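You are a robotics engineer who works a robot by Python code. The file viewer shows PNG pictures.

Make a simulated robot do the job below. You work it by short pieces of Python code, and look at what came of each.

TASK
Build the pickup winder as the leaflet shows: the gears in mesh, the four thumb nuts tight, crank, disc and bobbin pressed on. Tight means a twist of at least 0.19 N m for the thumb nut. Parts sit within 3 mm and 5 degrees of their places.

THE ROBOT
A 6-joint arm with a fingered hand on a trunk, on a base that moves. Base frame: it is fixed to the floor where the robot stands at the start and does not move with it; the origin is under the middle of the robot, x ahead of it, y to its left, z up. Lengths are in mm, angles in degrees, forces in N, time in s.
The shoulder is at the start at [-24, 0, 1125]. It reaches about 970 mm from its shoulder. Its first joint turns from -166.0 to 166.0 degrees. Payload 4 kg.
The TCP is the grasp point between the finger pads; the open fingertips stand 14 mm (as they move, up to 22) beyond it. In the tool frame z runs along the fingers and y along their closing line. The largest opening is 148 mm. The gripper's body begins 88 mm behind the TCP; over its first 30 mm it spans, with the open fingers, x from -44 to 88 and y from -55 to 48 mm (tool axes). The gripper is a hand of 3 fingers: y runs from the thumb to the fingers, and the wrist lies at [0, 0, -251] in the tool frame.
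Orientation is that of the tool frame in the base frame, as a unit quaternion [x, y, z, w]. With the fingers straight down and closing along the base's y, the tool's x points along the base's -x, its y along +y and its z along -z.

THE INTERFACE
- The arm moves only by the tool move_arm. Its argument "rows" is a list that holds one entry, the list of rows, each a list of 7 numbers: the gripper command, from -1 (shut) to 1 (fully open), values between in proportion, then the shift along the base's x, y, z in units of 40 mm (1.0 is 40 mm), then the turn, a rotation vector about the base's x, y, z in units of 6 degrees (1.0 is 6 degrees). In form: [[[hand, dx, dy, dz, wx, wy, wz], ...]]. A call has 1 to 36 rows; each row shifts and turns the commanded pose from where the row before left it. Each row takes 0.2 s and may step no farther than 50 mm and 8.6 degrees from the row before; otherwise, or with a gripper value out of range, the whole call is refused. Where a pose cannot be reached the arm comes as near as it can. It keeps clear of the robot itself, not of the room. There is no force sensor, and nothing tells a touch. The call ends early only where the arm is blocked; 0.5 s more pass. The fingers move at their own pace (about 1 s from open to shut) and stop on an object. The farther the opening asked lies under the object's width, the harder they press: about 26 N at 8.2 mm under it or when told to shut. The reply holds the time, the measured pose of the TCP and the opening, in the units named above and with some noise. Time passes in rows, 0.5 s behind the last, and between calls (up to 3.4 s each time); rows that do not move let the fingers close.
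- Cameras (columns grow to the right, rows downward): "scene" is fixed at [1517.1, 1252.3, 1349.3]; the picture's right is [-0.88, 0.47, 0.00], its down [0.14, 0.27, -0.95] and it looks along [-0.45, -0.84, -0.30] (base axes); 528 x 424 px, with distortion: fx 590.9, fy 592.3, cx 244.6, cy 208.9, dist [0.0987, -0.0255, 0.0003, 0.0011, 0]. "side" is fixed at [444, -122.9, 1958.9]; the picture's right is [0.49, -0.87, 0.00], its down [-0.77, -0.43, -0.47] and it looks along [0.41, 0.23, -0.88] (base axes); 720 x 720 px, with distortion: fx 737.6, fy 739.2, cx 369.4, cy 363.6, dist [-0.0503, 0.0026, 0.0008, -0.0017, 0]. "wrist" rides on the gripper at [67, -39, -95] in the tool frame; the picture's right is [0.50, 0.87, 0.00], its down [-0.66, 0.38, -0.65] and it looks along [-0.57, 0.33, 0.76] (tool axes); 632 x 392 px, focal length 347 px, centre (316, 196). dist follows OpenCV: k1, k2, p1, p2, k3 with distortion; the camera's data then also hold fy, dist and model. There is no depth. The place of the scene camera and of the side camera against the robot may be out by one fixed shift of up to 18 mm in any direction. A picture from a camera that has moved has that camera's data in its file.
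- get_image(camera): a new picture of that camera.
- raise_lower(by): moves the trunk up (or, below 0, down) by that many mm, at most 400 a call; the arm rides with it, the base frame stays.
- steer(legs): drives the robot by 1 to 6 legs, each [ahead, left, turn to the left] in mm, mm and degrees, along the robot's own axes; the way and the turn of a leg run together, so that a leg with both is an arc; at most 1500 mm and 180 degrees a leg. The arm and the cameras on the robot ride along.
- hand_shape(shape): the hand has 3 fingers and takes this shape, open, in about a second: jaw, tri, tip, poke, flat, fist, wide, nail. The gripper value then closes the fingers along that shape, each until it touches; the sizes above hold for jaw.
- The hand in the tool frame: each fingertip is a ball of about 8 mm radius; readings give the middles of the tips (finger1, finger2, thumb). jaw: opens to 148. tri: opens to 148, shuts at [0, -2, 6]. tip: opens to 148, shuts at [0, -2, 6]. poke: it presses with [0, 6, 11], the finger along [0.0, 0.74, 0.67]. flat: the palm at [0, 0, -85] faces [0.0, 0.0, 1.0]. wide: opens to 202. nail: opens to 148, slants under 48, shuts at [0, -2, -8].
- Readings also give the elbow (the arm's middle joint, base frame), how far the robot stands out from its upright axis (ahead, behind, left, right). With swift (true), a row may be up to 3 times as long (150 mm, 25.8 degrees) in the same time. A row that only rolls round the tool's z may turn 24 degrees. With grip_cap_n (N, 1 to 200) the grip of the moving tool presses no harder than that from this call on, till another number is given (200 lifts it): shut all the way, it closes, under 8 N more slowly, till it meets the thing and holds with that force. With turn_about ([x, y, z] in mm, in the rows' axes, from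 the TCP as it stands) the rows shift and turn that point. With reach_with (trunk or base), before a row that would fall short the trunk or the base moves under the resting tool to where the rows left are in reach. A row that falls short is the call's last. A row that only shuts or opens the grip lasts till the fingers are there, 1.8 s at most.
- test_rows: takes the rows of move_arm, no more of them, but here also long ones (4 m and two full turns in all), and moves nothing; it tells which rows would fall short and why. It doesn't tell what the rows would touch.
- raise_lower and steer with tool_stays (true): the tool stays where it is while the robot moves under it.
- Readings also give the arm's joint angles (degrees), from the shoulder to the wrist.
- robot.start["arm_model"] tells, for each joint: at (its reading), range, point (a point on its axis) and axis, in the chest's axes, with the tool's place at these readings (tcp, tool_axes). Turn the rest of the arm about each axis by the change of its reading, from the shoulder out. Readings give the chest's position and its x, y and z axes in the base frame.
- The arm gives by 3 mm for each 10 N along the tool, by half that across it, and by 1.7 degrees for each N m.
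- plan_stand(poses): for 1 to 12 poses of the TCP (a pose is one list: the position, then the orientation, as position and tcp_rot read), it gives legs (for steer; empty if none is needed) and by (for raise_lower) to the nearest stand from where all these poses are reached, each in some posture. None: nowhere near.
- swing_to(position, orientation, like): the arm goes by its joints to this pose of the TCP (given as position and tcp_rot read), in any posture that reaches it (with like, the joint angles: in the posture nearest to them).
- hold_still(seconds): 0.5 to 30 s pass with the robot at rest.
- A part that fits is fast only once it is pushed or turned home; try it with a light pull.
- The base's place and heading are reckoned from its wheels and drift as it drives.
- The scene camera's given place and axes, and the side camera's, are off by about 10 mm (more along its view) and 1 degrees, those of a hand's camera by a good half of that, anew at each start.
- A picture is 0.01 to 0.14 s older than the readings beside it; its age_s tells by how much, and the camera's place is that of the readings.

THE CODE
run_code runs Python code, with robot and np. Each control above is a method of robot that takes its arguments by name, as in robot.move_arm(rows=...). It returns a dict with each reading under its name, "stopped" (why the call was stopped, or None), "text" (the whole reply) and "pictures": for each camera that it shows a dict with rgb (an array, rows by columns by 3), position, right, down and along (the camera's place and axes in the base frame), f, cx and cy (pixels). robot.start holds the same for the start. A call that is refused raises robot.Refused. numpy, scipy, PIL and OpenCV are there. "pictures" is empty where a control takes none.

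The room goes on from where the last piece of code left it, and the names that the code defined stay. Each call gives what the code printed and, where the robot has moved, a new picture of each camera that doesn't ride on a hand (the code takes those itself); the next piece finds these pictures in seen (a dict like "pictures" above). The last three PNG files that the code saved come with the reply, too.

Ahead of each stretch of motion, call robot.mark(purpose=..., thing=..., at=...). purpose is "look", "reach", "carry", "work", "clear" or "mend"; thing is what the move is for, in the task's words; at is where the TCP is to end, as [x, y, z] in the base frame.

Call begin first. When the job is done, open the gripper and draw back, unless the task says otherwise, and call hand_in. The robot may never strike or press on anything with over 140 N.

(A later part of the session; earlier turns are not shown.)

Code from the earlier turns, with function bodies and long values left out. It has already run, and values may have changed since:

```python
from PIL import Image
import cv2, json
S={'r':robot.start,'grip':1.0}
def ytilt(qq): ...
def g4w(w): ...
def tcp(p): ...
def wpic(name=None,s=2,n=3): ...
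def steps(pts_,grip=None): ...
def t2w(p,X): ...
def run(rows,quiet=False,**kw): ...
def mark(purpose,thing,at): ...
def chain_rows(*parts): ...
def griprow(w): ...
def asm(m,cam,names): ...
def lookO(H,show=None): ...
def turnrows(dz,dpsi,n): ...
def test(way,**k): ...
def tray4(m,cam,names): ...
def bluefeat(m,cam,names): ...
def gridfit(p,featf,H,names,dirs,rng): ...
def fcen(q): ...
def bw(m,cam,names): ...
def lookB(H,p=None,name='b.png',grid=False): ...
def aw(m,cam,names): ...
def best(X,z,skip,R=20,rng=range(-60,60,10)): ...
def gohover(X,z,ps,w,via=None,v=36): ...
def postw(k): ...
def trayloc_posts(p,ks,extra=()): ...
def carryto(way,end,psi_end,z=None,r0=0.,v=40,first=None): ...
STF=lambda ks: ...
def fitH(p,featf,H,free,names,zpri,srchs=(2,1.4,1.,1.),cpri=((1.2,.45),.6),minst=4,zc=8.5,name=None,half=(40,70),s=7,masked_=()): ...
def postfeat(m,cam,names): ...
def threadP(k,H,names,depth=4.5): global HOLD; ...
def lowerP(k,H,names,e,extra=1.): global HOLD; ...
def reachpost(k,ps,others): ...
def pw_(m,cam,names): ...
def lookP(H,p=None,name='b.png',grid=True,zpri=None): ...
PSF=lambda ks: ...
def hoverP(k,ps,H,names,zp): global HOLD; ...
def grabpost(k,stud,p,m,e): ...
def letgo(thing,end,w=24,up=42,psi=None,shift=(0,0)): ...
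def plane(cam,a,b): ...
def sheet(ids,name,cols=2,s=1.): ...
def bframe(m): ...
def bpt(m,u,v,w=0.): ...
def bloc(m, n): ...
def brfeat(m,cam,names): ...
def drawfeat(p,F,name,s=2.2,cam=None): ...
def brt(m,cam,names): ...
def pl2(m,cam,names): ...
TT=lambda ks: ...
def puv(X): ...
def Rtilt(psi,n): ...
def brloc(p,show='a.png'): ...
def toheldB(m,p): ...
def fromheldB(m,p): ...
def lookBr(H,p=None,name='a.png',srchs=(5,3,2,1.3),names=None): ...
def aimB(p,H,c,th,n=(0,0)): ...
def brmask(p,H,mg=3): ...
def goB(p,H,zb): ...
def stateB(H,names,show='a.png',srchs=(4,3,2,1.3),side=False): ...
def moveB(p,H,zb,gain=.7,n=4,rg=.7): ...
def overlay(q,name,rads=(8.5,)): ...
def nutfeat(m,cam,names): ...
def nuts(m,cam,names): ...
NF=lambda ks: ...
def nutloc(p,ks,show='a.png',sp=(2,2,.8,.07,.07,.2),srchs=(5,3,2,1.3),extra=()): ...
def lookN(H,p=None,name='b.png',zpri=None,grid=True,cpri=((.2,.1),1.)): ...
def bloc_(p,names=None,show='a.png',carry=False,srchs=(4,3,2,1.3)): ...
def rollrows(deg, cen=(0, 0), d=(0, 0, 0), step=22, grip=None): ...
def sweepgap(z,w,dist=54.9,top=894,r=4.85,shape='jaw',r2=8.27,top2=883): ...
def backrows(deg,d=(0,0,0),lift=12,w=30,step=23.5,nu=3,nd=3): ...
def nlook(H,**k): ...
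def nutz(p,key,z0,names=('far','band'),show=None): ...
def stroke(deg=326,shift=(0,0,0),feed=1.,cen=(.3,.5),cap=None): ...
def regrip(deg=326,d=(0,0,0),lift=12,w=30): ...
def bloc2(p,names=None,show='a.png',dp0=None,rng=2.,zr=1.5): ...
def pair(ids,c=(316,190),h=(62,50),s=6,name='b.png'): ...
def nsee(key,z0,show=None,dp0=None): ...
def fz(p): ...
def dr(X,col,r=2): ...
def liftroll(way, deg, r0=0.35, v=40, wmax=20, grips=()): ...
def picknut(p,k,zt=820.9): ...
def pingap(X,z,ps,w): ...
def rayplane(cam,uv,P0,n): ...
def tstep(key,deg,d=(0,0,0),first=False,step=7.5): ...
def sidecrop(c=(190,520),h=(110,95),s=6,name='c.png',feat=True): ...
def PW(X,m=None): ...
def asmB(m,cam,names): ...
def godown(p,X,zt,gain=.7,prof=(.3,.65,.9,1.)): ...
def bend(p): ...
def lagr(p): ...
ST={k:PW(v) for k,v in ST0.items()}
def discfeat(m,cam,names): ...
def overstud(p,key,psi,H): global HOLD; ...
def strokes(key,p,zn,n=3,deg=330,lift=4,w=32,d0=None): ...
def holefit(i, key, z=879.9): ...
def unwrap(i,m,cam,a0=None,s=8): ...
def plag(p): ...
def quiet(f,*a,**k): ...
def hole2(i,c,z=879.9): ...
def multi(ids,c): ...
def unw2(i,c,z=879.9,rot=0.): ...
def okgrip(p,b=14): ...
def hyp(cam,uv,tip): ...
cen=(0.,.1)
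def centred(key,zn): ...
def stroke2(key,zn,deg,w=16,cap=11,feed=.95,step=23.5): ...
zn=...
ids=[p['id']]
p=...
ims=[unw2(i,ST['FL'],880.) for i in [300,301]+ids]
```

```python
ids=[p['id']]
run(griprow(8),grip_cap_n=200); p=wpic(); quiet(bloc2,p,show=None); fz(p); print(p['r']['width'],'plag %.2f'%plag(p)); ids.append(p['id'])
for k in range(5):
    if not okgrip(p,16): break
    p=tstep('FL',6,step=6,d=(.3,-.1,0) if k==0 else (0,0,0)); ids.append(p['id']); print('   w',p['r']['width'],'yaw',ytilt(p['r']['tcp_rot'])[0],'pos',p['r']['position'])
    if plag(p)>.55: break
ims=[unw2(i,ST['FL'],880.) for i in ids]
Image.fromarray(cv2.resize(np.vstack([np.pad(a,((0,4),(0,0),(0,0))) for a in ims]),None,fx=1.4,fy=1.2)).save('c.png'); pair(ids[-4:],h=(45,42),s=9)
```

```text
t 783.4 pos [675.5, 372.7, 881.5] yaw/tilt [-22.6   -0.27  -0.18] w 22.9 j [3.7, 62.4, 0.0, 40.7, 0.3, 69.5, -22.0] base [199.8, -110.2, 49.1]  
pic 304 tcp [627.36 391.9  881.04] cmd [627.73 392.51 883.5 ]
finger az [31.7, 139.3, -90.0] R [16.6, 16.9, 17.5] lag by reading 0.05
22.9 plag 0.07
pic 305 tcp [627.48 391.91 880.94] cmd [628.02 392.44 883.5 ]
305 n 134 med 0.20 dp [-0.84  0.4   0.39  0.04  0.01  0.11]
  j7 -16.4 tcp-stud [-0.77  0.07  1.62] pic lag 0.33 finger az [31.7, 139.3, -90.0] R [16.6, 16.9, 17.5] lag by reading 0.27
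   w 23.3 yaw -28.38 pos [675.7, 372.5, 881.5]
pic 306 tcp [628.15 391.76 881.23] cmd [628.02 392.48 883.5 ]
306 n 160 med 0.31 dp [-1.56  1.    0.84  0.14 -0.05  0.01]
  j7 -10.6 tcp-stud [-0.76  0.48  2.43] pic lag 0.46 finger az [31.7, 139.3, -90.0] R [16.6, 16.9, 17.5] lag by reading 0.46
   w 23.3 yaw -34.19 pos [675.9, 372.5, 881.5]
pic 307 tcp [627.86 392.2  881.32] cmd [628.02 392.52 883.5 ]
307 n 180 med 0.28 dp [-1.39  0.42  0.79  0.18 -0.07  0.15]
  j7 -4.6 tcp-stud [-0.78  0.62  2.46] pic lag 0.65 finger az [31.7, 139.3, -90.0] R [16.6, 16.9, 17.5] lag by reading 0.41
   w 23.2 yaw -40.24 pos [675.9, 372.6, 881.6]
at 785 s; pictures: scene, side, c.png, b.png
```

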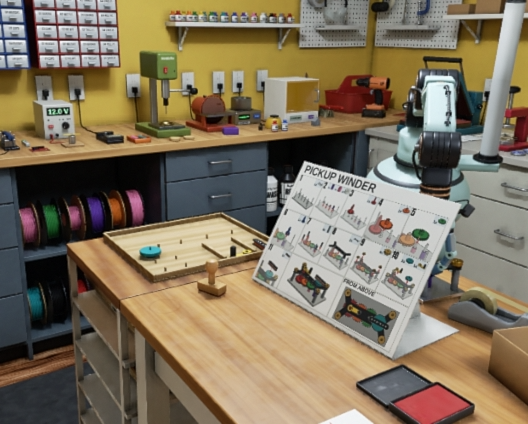

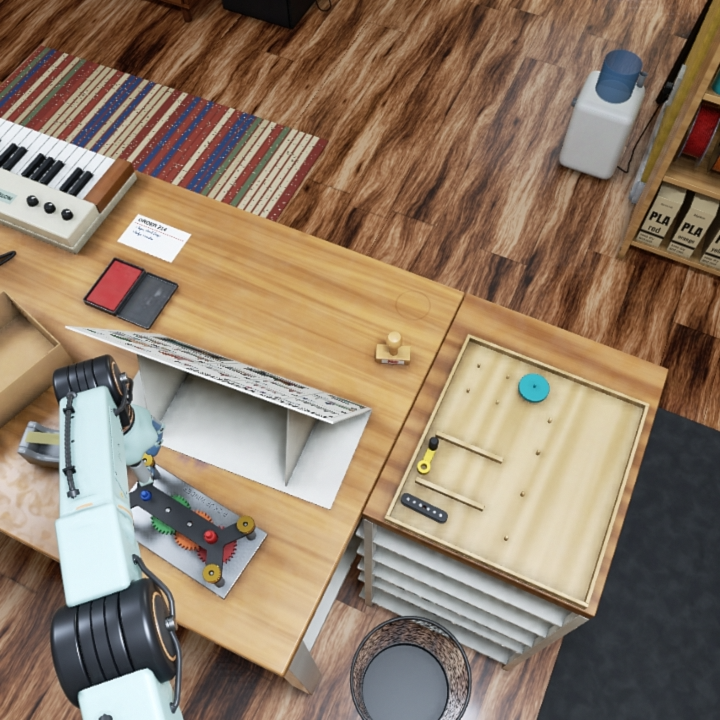

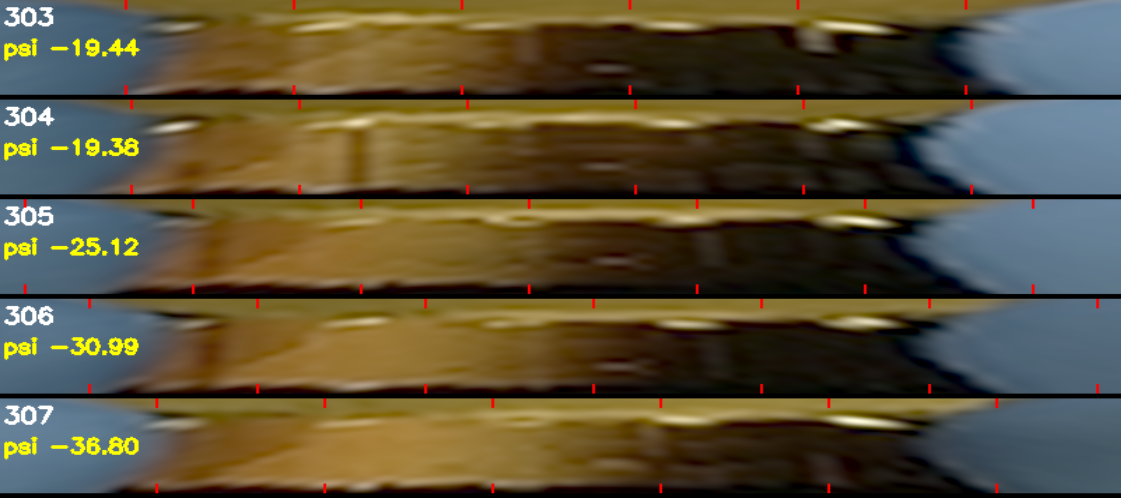

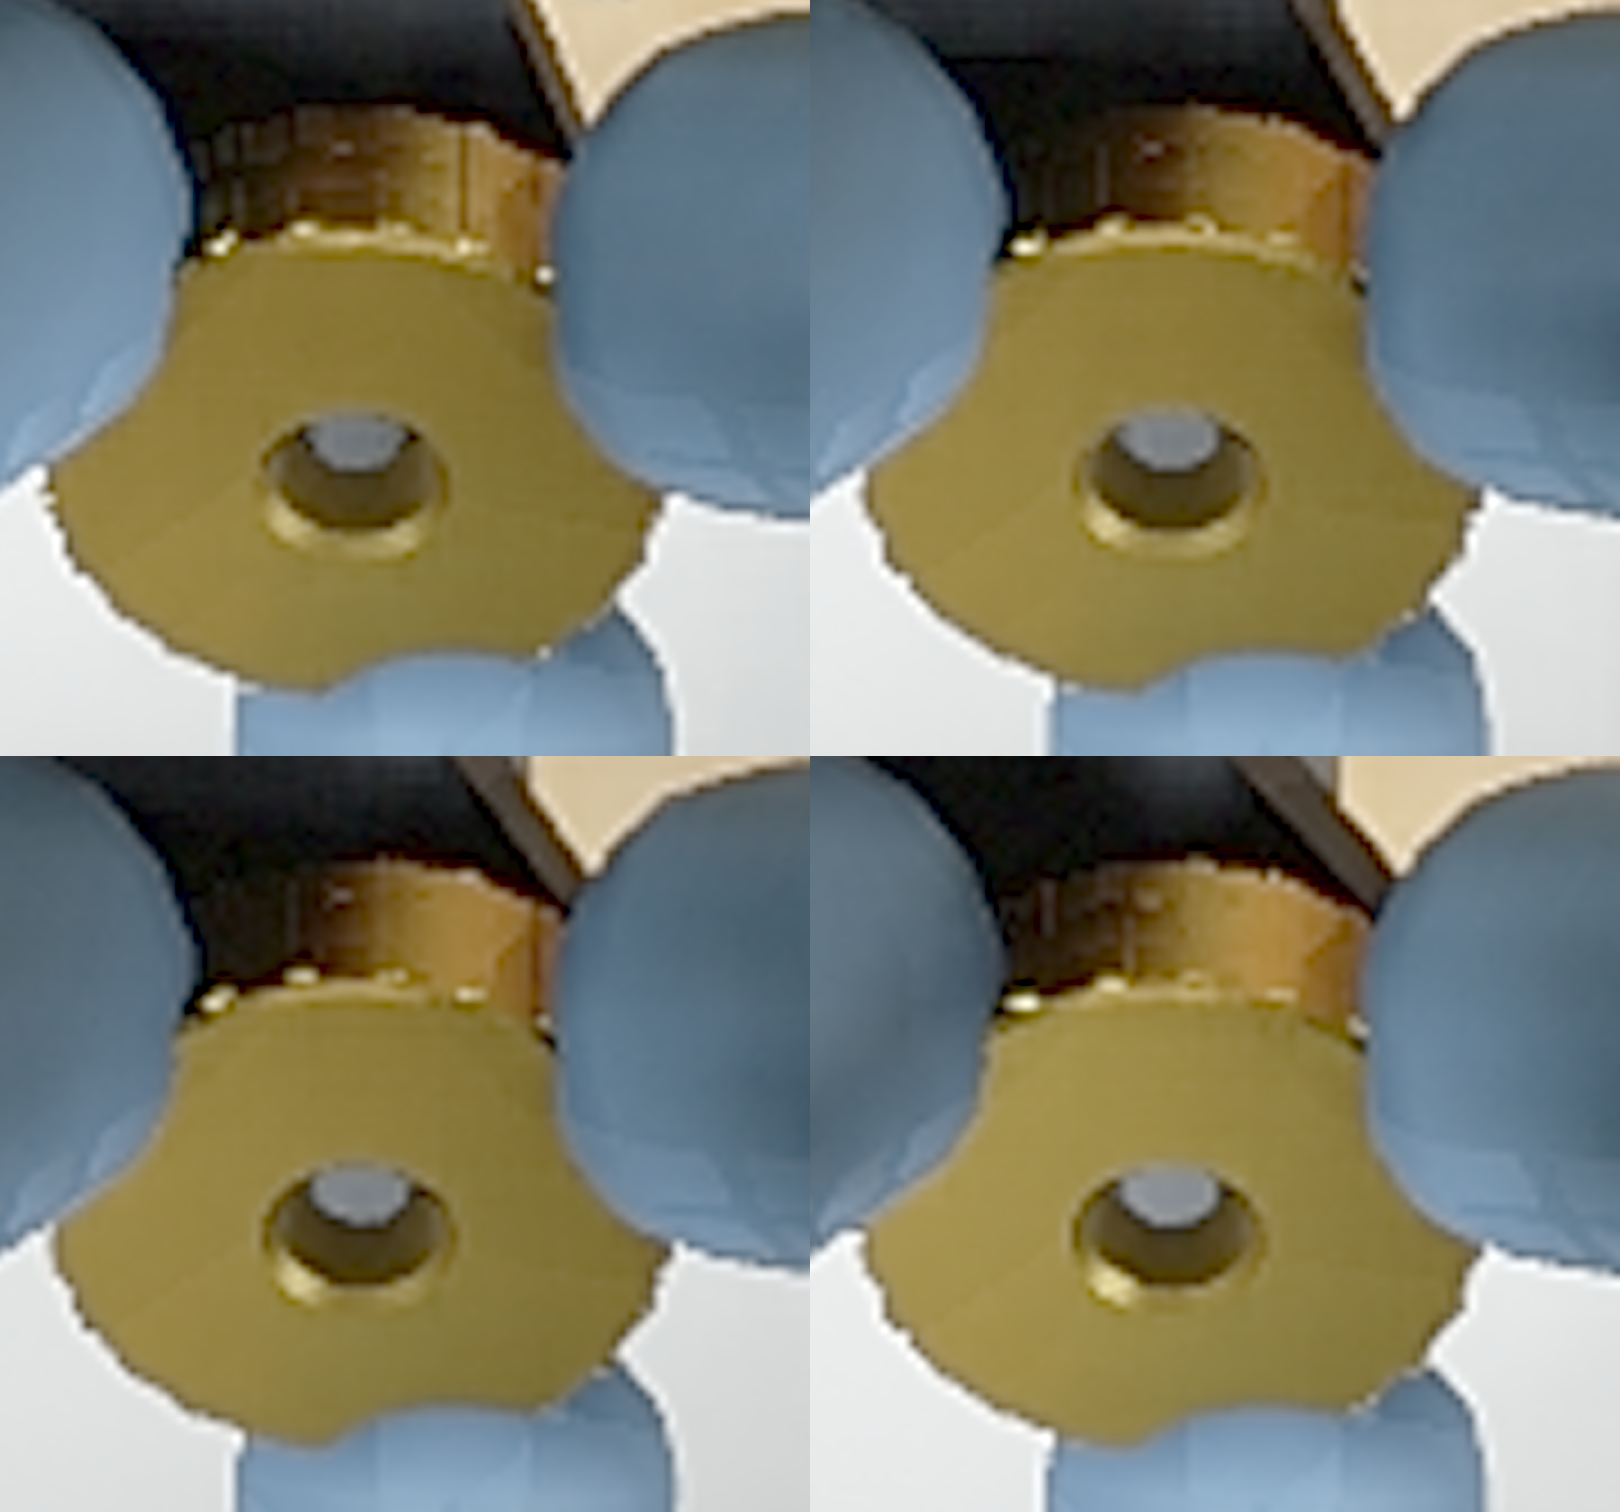

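```python
p=tstep('FL',5,step=5); y0=(ytilt(p['r']['tcp_rot'])[0],p['r']['joint angles'][-1],plag(p)); print(y0)
if lagr(p)>.5:
    mark('clear','thumb nut',ST['FL']+[0,0,6])
    run(griprow(35)); p,zn=nsee('FL',880.); fz(p); print('before',y0,'after',(ytilt(p['r']['tcp_rot'])[0],p['r']['joint angles'][-1],plag(p)))
ims=[unw2(i,ST['FL'],880.) for i in range(306,p['id']+1)]
Image.fromarray(cv2.resize(np.vstack([np.pad(a,((0,4),(0,0),(0,0))) for a in ims]),None,fx=1.4,fy=1.2)).save('c.png')
```

```text
pic 308 tcp [627.46 391.59 881.33] cmd [628.02 392.55 883.5 ]
308 n 181 med 0.25 dp [-1.3   0.67  0.77  0.17 -0.02  0.14]
  j7 0.6 tcp-stud [-1.17  0.23  2.35] pic lag 0.48 finger az [34.4, 163.6, -90.7] R [17.0, 18.0, 16.8] lag by reading 0.37
(np.float64(-45.28), 0.6, np.float64(0.48290451600684037))
at 786 s; pictures: scene, side, c.png
```

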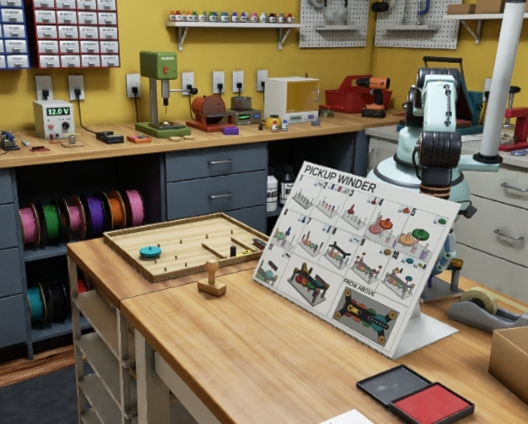

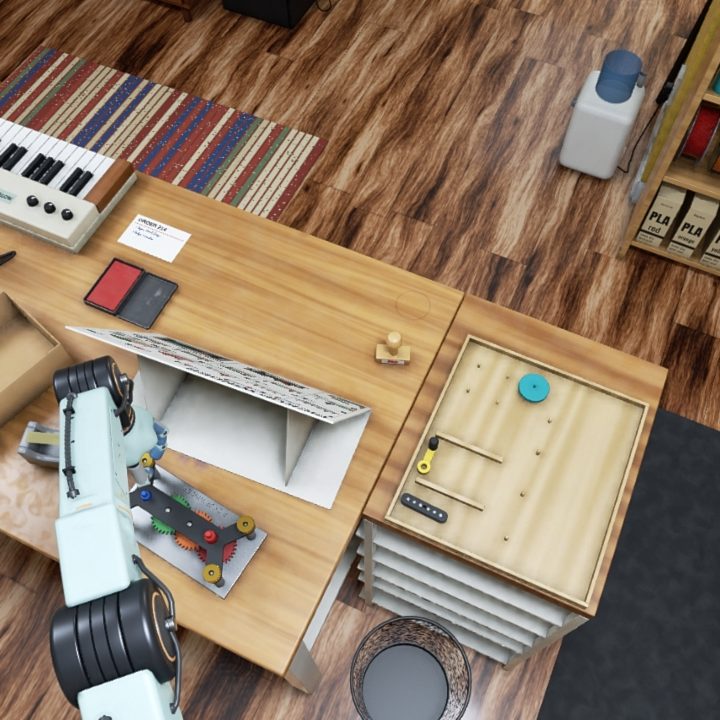

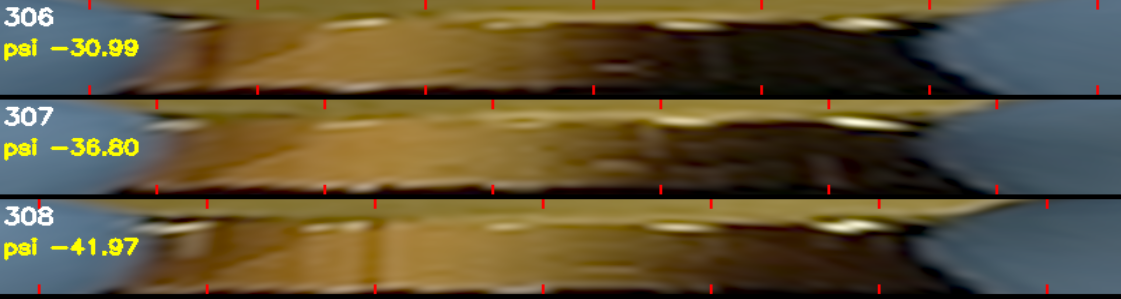

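```python
mark('clear','thumb nut',ST['FL']+[0,0,6])
run(griprow(35)); p,zn=nsee('FL',880.); fz(p); print('before',y0,'after',(ytilt(p['r']['tcp_rot'])[0],p['r']['joint angles'][-1],plag(p)))
ims=[unw2(i,ST['FL'],880.) for i in range(307,p['id']+1)]
Image.fromarray(cv2.resize(np.vstack([np.pad(a,((0,4),(0,0),(0,0))) for a in ims]),None,fx=1.4,fy=1.2)).save('c.png')
```

```text
t 787.7 pos [676.1, 372.6, 882.8] yaw/tilt [-45.65  -0.15  -0.06] w 34.4 j [3.7, 62.2, 0.0, 41.0, 0.4, 69.2, 0.9] base [199.9, -110.2, 49.1]  
pic 309 tcp [627.5  392.42 881.34] cmd [628.02 392.55 883.5 ]
309 n 142 med 0.20 dp [-1.89  0.67  1.09  0.11 -0.    0.16]
fit {'x': 627.38, 'y': 392.06, 'z': 880.41} n 28 med 0.26
nut top 880.41 tcp-stud [-1.74  0.96  1.98] offs [-2.39  0.85 -1.11] psi lag 0.20 cmd psi -42.45 [[21.8, 13.2, 6.2], [-21.9, 13.4, 5.9], [0.0, -25.6, 6.2]]
finger az [31.2, 148.5, -90.0] R [25.5, 25.7, 25.6] lag by reading 0.00
before (np.float64(-45.28), 0.6, np.float64(0.48290451600684037)) after (np.float64(-45.65), 0.9, np.float64(0.19909008205470968))
at 788 s; pictures: scene, side, a.png, c.png
```

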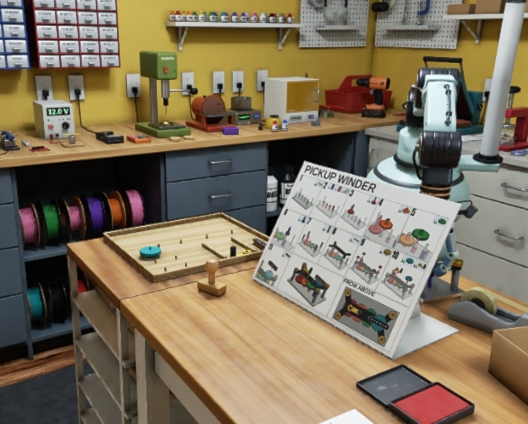

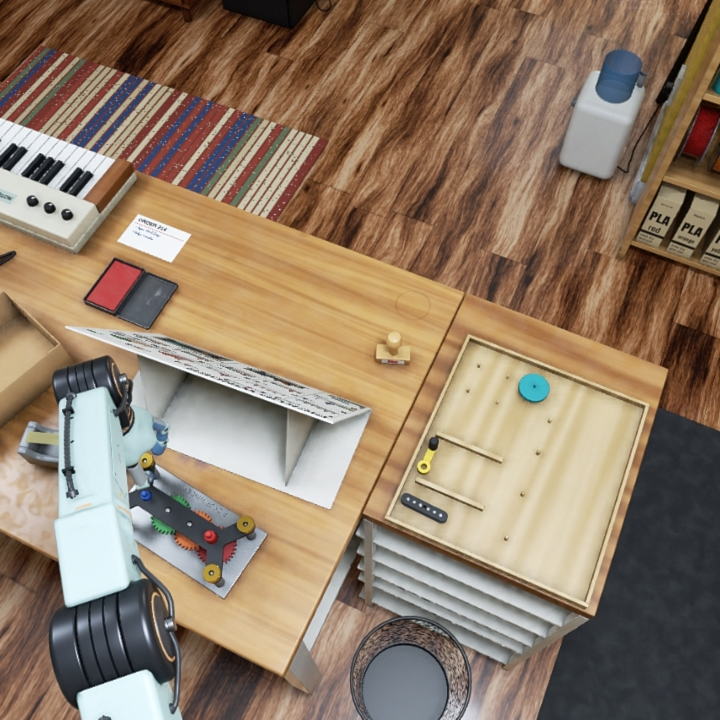

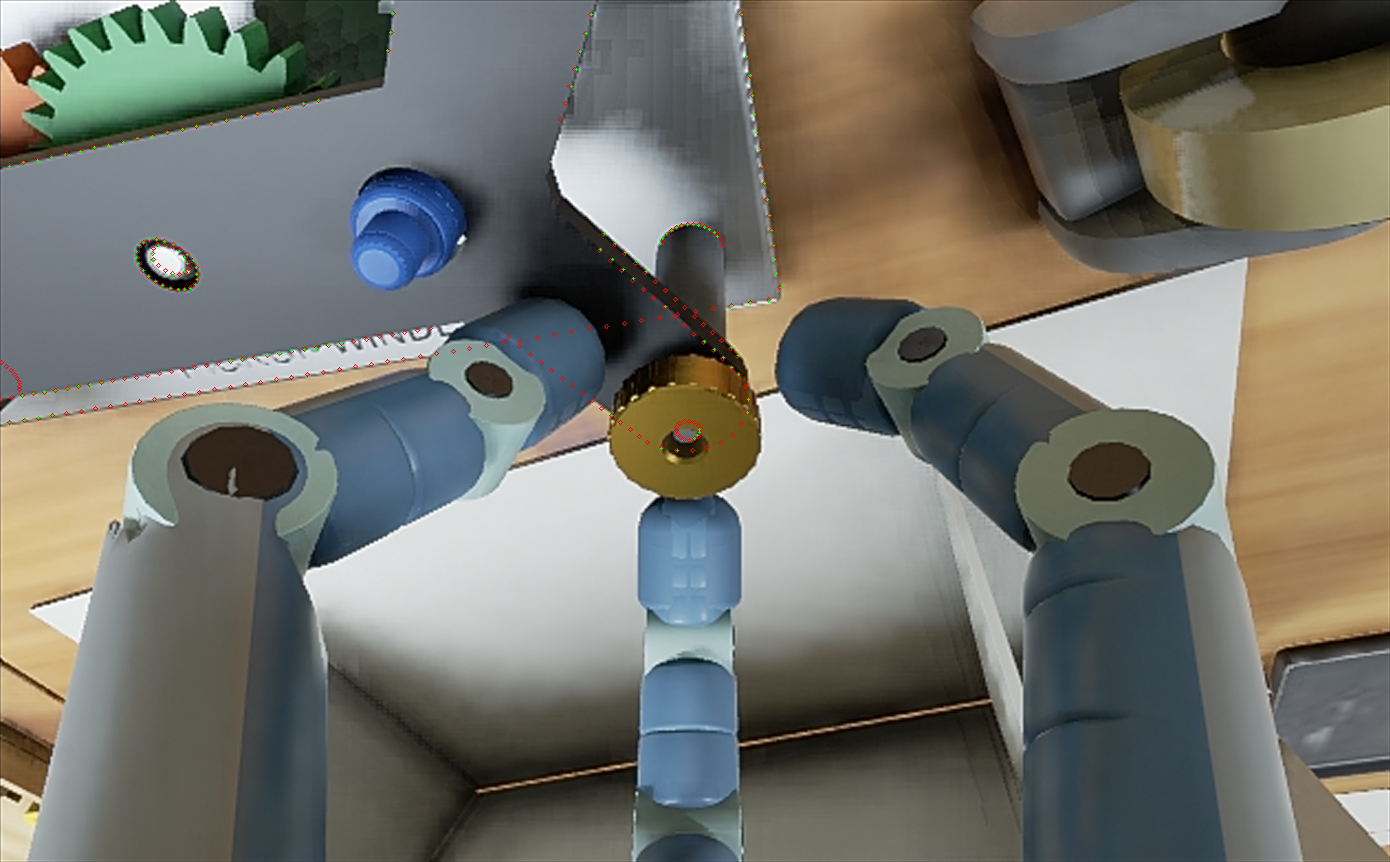

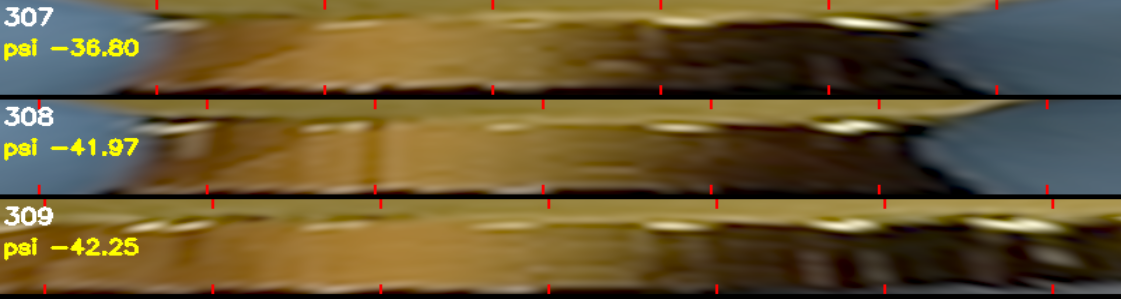

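```python
mark('work','thumb nut',ST['FL']+[0,0,6])
m,cam=hole2(p['id'],ST['FL'],880.); e=np.array([m['x'],m['y']])-t2w(p,[.2,.1,0])[:2]; print(e)
run(steps([S['cp']+[e[0]*.65,e[1]*.65,-.2]],grip=g4w(14))+griprow(14),grip_cap_n=24); p=wpic(); quiet(bloc2,p,show=None); fz(p); print(p['r']['width'],'plag %.2f'%plag(p),tcp(p)[0]-ST['FL']); ids=[p['id']]
if okgrip(p,12):
    run(griprow(8),grip_cap_n=200); p=wpic(); quiet(bloc2,p,show=None); fz(p); print(p['r']['width'],'plag %.2f'%plag(p)); ids.append(p['id'])
    for k in range(4):
        if not okgrip(p,16): break
        p=tstep('FL',6,step=6); ids.append(p['id']); print('   w',p['r']['width'],'yaw',ytilt(p['r']['tcp_rot'])[0],'pos',p['r']['position'])
        if lagr(p)>.55: break
ims=[unw2(i,ST['FL'],880.) for i in [309]+ids]
Image.fromarray(cv2.resize(np.vstack([np.pad(a,((0,4),(0,0),(0,0))) for a in ims]),None,fx=1.4,fy=1.2)).save('c.png'); pair(ids[-4:],h=(45,42),s=9)
```

```text
[ 1.95 -1.59]
t 788.5 pos [678.1, 369.8, 881.6] yaw/tilt [-45.8   -0.09  -0.21] w 17.6 j [3.9, 62.3, 0.0, 40.8, 0.4, 69.3, 0.8] base [199.9, -110.2, 49.1]  
pic 310 tcp [629.45 390.83 880.6 ] cmd [629.29 391.51 883.3 ]
finger az [33.8, 152.4, -91.4] R [14.9, 14.7, 16.3] lag by reading -0.15
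17.6 plag 0.08 [-0.05 -0.06  6.03]
at 788 s; pictures: scene, side, c.png, b.png
```

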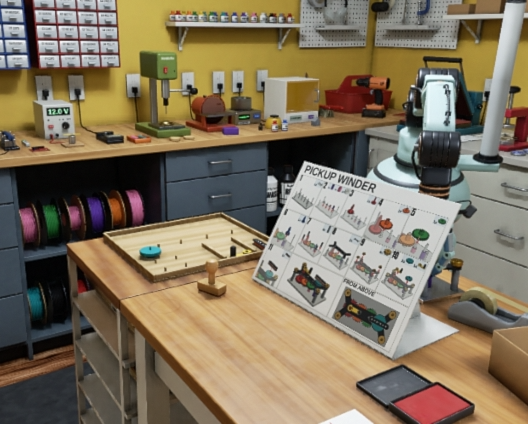

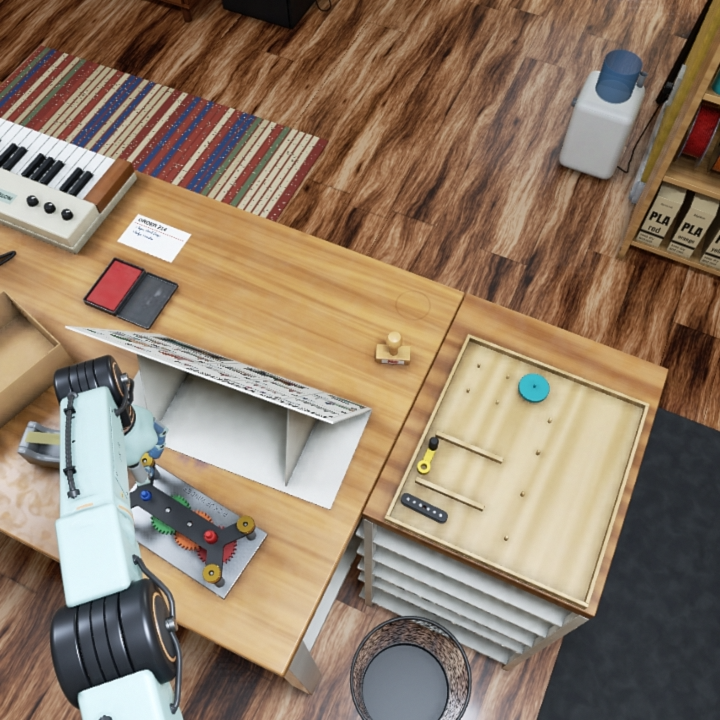

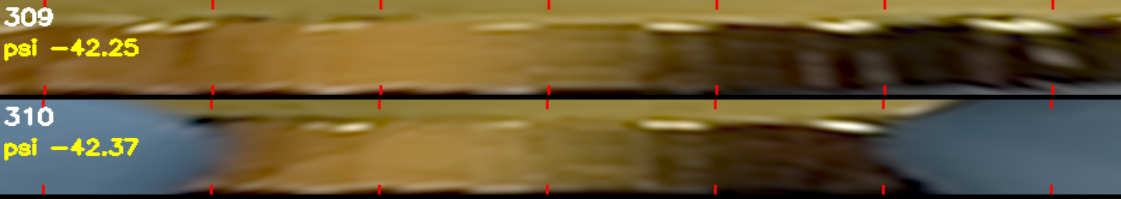

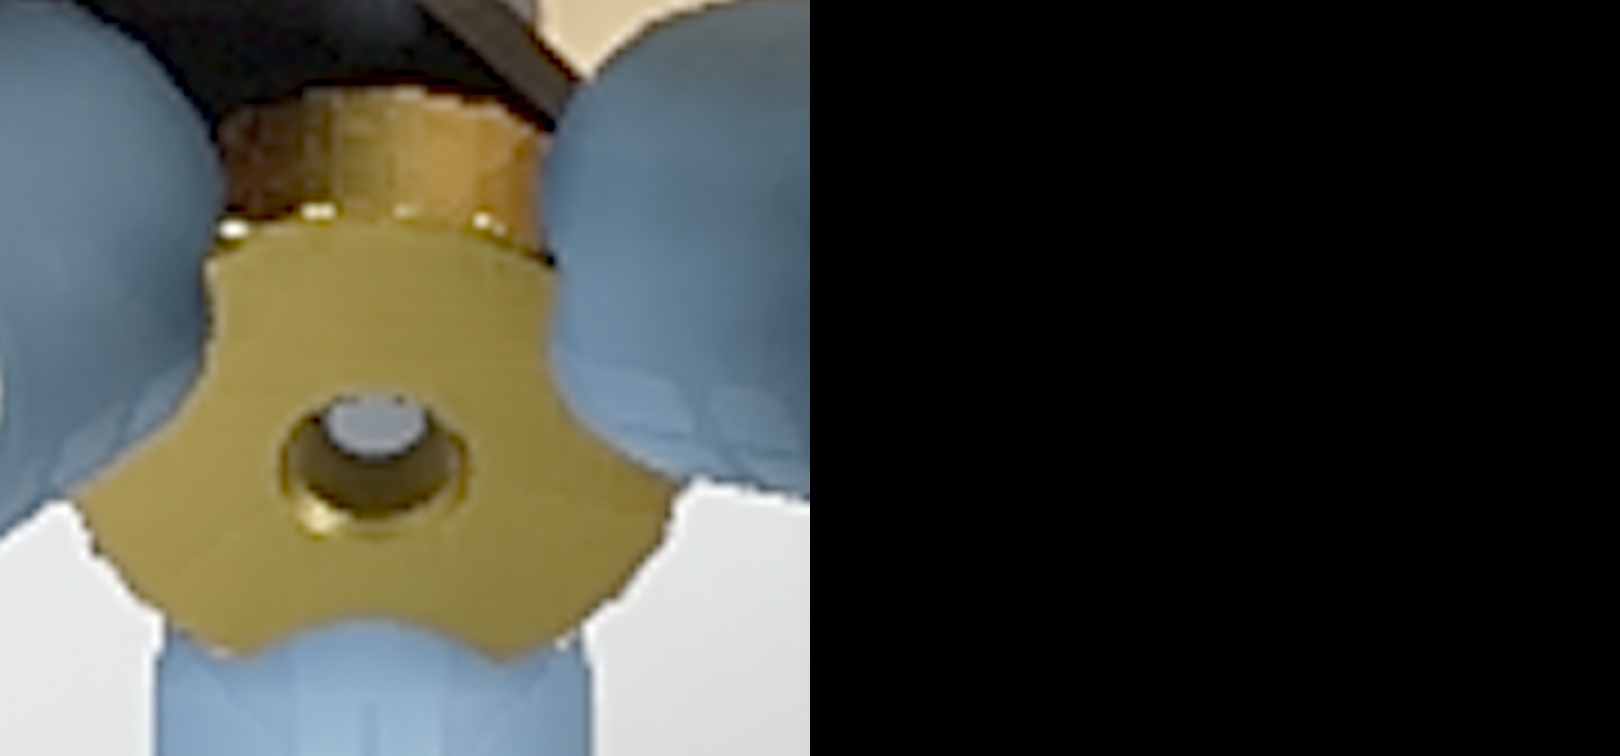

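```python
mark('mend','thumb nut',ST['FL']+[0,0,6])
run(griprow(33),quiet=True); run(griprow(14),grip_cap_n=14); p=wpic(); quiet(bloc2,p,show=None); fz(p); print(p['r']['width'],'plag %.2f'%plag(p),tcp(p)[0]-ST['FL']); ids=[p['id']]
mark('work','thumb nut',ST['FL']+[0,0,6])
if okgrip(p,12):
    run(griprow(8),grip_cap_n=200); p=wpic(); quiet(bloc2,p,show=None); fz(p); print(p['r']['width'],'plag %.2f'%plag(p)); ids.append(p['id'])
    for k in range(4):
        if not okgrip(p,16): break
        p=tstep('FL',6,step=6); ids.append(p['id']); print('   w',p['r']['width'],'yaw',ytilt(p['r']['tcp_rot'])[0],'pos',p['r']['position'])
        if lagr(p)>.55: break
ims=[unw2(i,ST['FL'],880.) for i in [309]+ids]
Image.fromarray(cv2.resize(np.vstack([np.pad(a,((0,4),(0,0),(0,0))) for a in ims]),None,fx=1.4,fy=1.2)).save('c.png'); pair(ids[-4:],h=(45,42),s=9)
```

```text
t 790.8 pos [676.9, 369.5, 881.0] yaw/tilt [-45.8   -0.04  -0.11] w 18.3 j [3.9, 62.3, 0.0, 40.9, 0.4, 69.2, 0.7] base [199.9, -110.2, 49.1]  
pic 311 tcp [629.13 390.7  879.96] cmd [629.29 391.51 883.3 ]
finger az [27.4, 152.5, -89.2] R [14.5, 13.4, 14.6] lag by reading -0.15
18.3 plag 0.13 [-0.14 -0.07  5.2 ]
at 791 s; pictures: scene, side, c.png, b.png
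```

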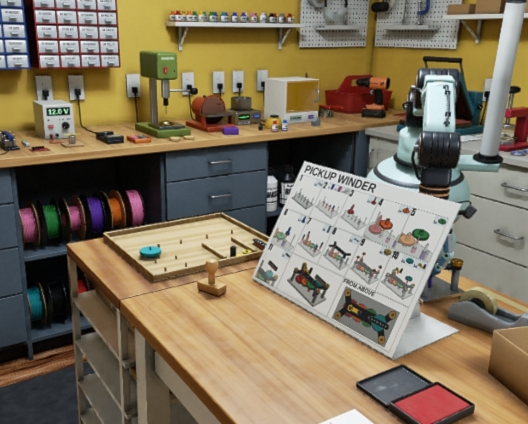

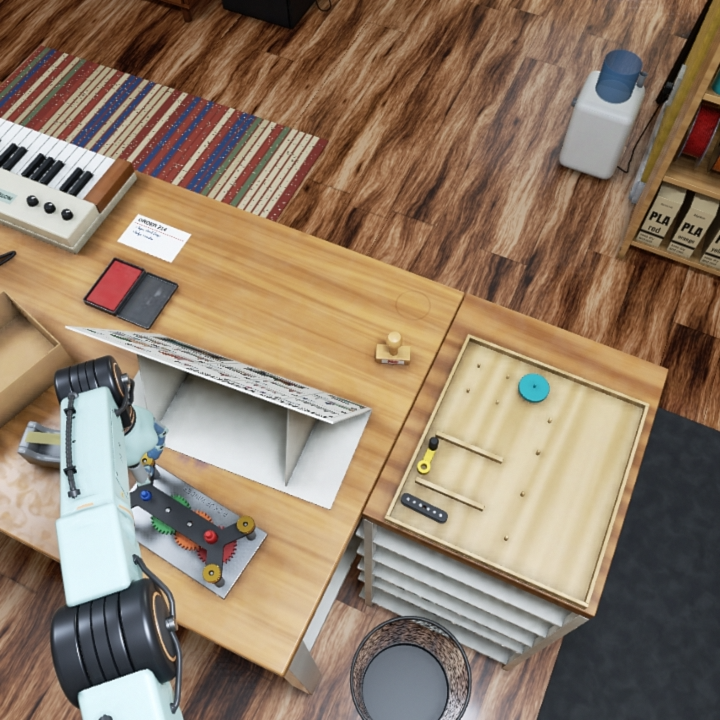

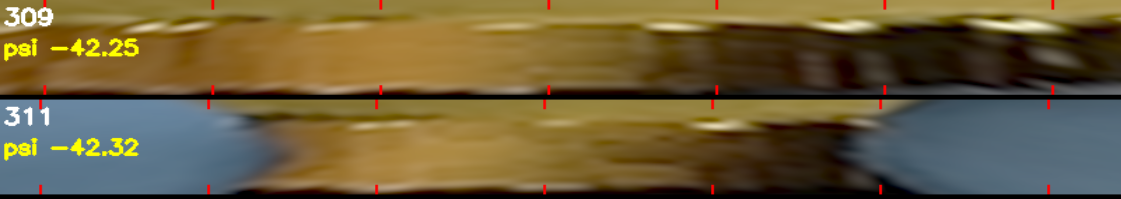

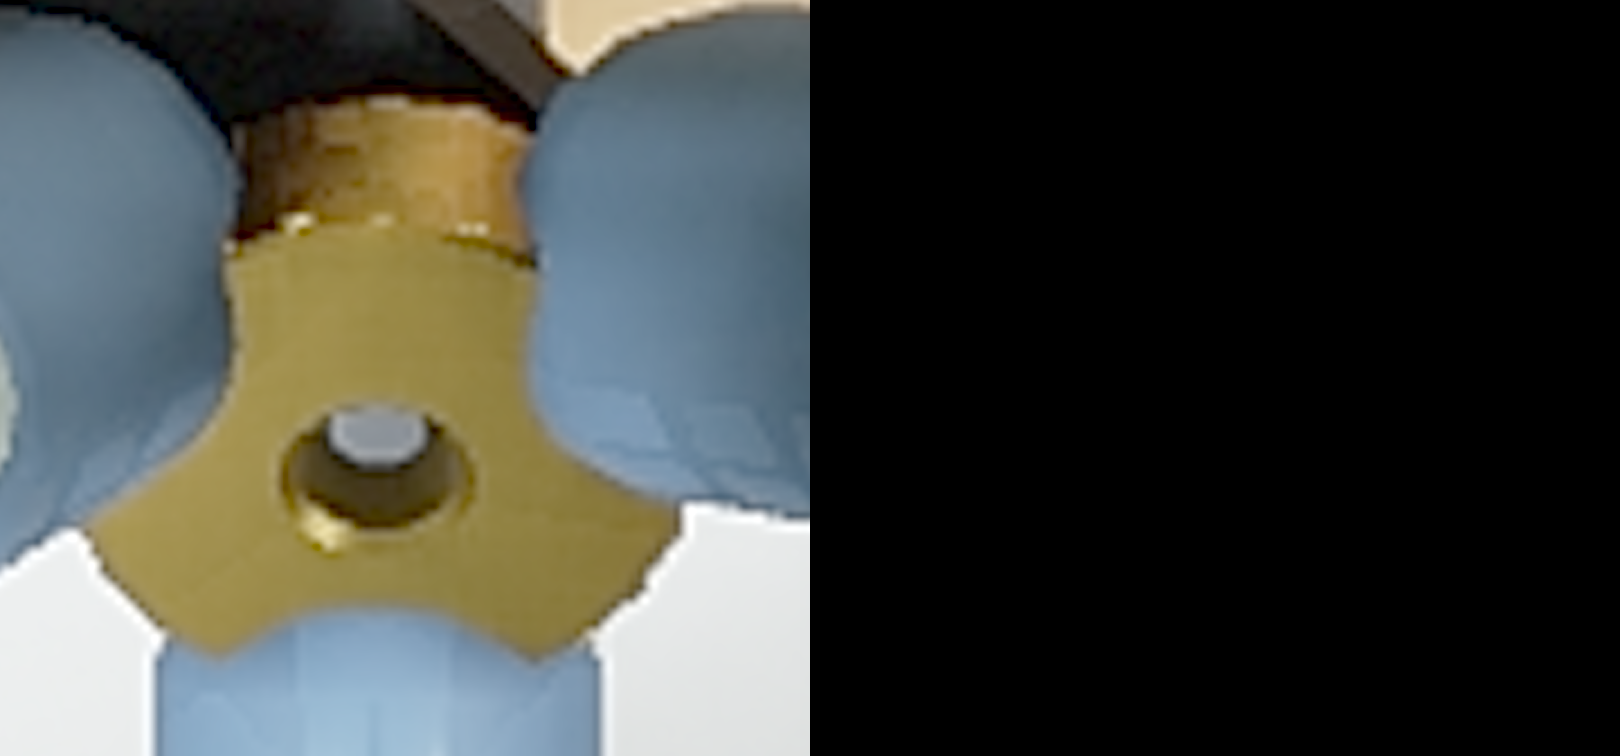

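```python
mark('mend','thumb nut',ST['FL']+[0,0,6])
run(chain_rows(lambda:griprow(33),lambda:rollrows(12,d=(0,0,.5),step=6,grip=g4w(33))),quiet=True); p=wpic(); quiet(bloc2,p,show=None); ids=[p['id']]; print('open plag %.2f'%plag(p),lagr(p),tcp(p)[0]-ST['FL'])
run(griprow(16)+griprow(16),grip_cap_n=7); p=wpic(); quiet(bloc2,p,show=None); fz(p); print(p['r']['width'],'plag %.2f'%plag(p),tcp(p)[0]-ST['FL']); ids.append(p['id'])
ims=[unw2(i,ST['FL'],880.) for i in [309,310,311]+ids]
Image.fromarray(cv2.resize(np.vstack([np.pad(a,((0,4),(0,0),(0,0))) for a in ims]),None,fx=1.4,fy=1.2)).save('c.png'); pair(ids[-4:],h=(45,42),s=9)
```

```text
pic 312 tcp [629.55 390.35 881.13] cmd [629.29 391.51 883.8 ]
open plag 0.06 -0.17709420425418898 [ 0.51 -1.04  5.94]
t 793.9 pos [678.3, 369.2, 881.9] yaw/tilt [-33.83  -0.25  -0.04] w 18.6 j [3.9, 62.3, 0.0, 40.7, 0.4, 69.5, -11.2] base [199.9, -110.2, 49.1]  
pic 313 tcp [629.6  390.21 881.06] cmd [629.29 391.51 883.8 ]
finger az [30.7, 151.3, -92.1] R [18.0, 16.4, 16.1] lag by reading -0.18
18.6 plag 0.02 [ 0.64 -1.3   5.69]
at 794 s; pictures: scene, side, c.png, b.png
```

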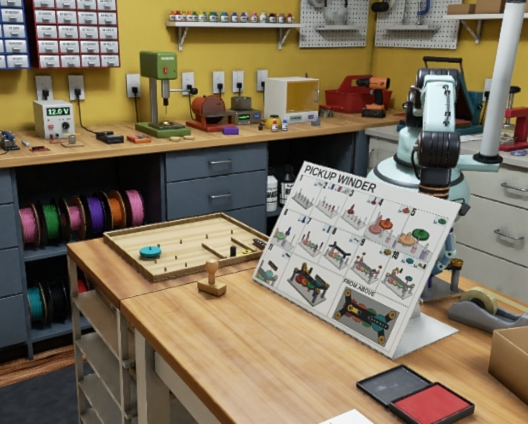

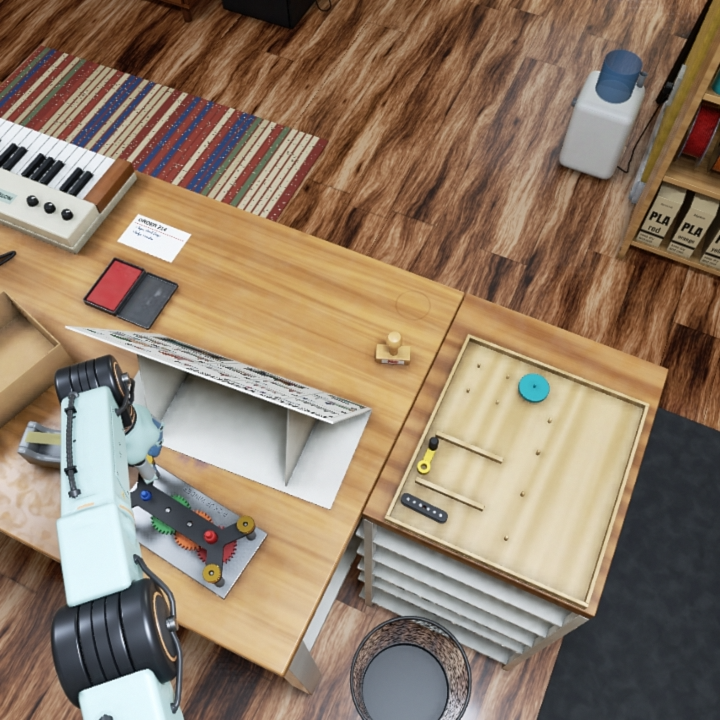

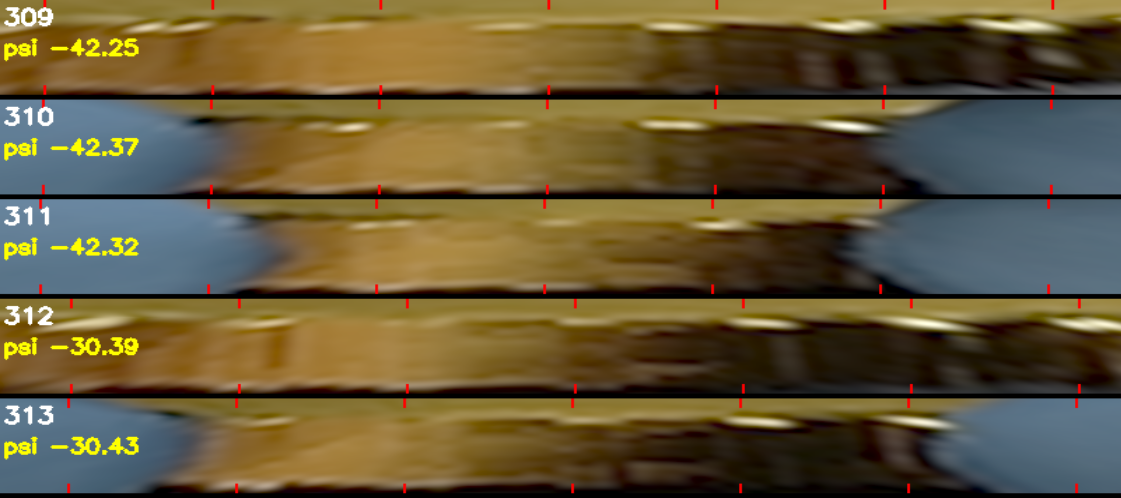

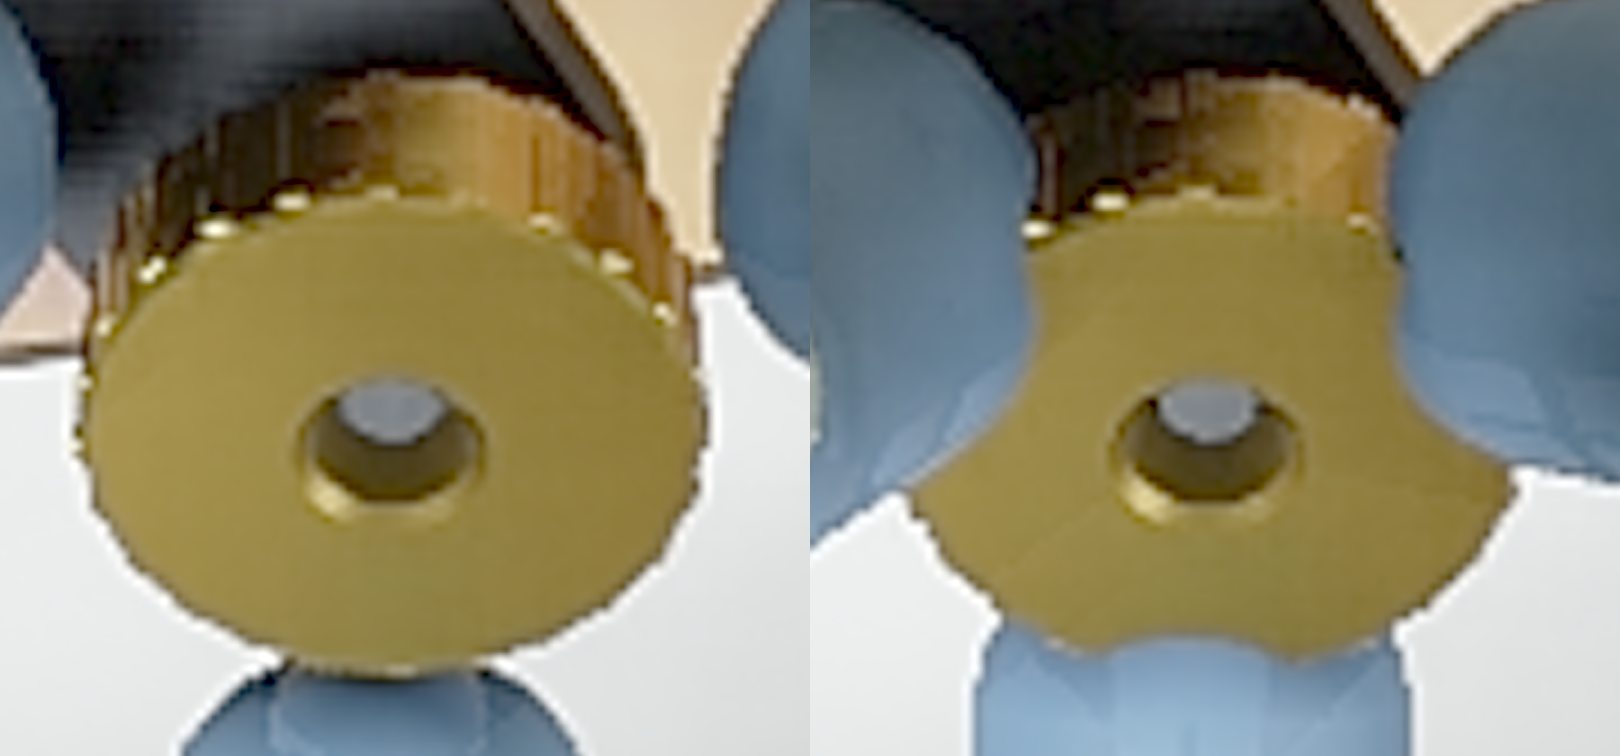

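```python
def okg(p,b=15):
    f=p['r']['fingertips']; a=[np.degrees(np.arctan2(q[1],q[0]))%360 for q in f]
    return max(abs(30-a[0]),abs(150-a[1]))<b and min(np.hypot(q[0],q[1]) for q in f)>12.5
mark('work','thumb nut',ST['FL']+[0,0,6]); ids=[p['id']]
run(griprow(11),grip_cap_n=18); p=wpic(); quiet(bloc2,p,show=None); fz(p); print(p['r']['width'],'plag %.2f'%plag(p)); ids.append(p['id'])
for k in range(2):
    if not okg(p,12): break
    p=tstep('FL',6,step=6,d=(-.3,.6,0) if k==0 else (0,0,0)); ids.append(p['id']); print('   w',p['r']['width'],'yaw',ytilt(p['r']['tcp_rot'])[0],'pos',p['r']['position'])
    if lagr(p)>.45: break
ims=[unw2(i,ST['FL'],880.) for i in ids]
Image.fromarray(cv2.resize(np.vstack([np.pad(a,((0,4),(0,0),(0,0))) for a in ims]),None,fx=1.4,fy=1.2)).save('c.png'); pair(ids[-4:],h=(45,42),s=9)
```

```text
t 794.6 pos [678.8, 369.0, 881.6] yaw/tilt [-33.83  -0.25  -0.04] w 18.1 j [4.0, 62.4, 0.0, 40.6, 0.4, 69.5, -11.3] base [199.9, -110.2, 49.1]  
pic 314 tcp [630.3  390.04 880.63] cmd [629.29 391.51 883.8 ]
finger az [32.9, 156.1, -90.0] R [16.9, 13.6, 14.9] lag by reading -0.18
18.1 plag -0.09
pic 315 tcp [631.26 389.14 880.35] cmd [628.99 392.15 883.8 ]
315 n 170 med 0.29 dp [-2.06  0.98  1.2   0.19 -0.04  0.19]
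  j7 -5.7 tcp-stud [ 1.86 -1.83  1.86] pic lag 0.52 finger az [32.9, 152.7, -92.5] R [16.9, 11.1, 13.7] lag by reading 0.39
   w 17.5 yaw -39.26 pos [679.5, 368.0, 881.9]
at 795 s; pictures: scene, side, c.png, b.png
```

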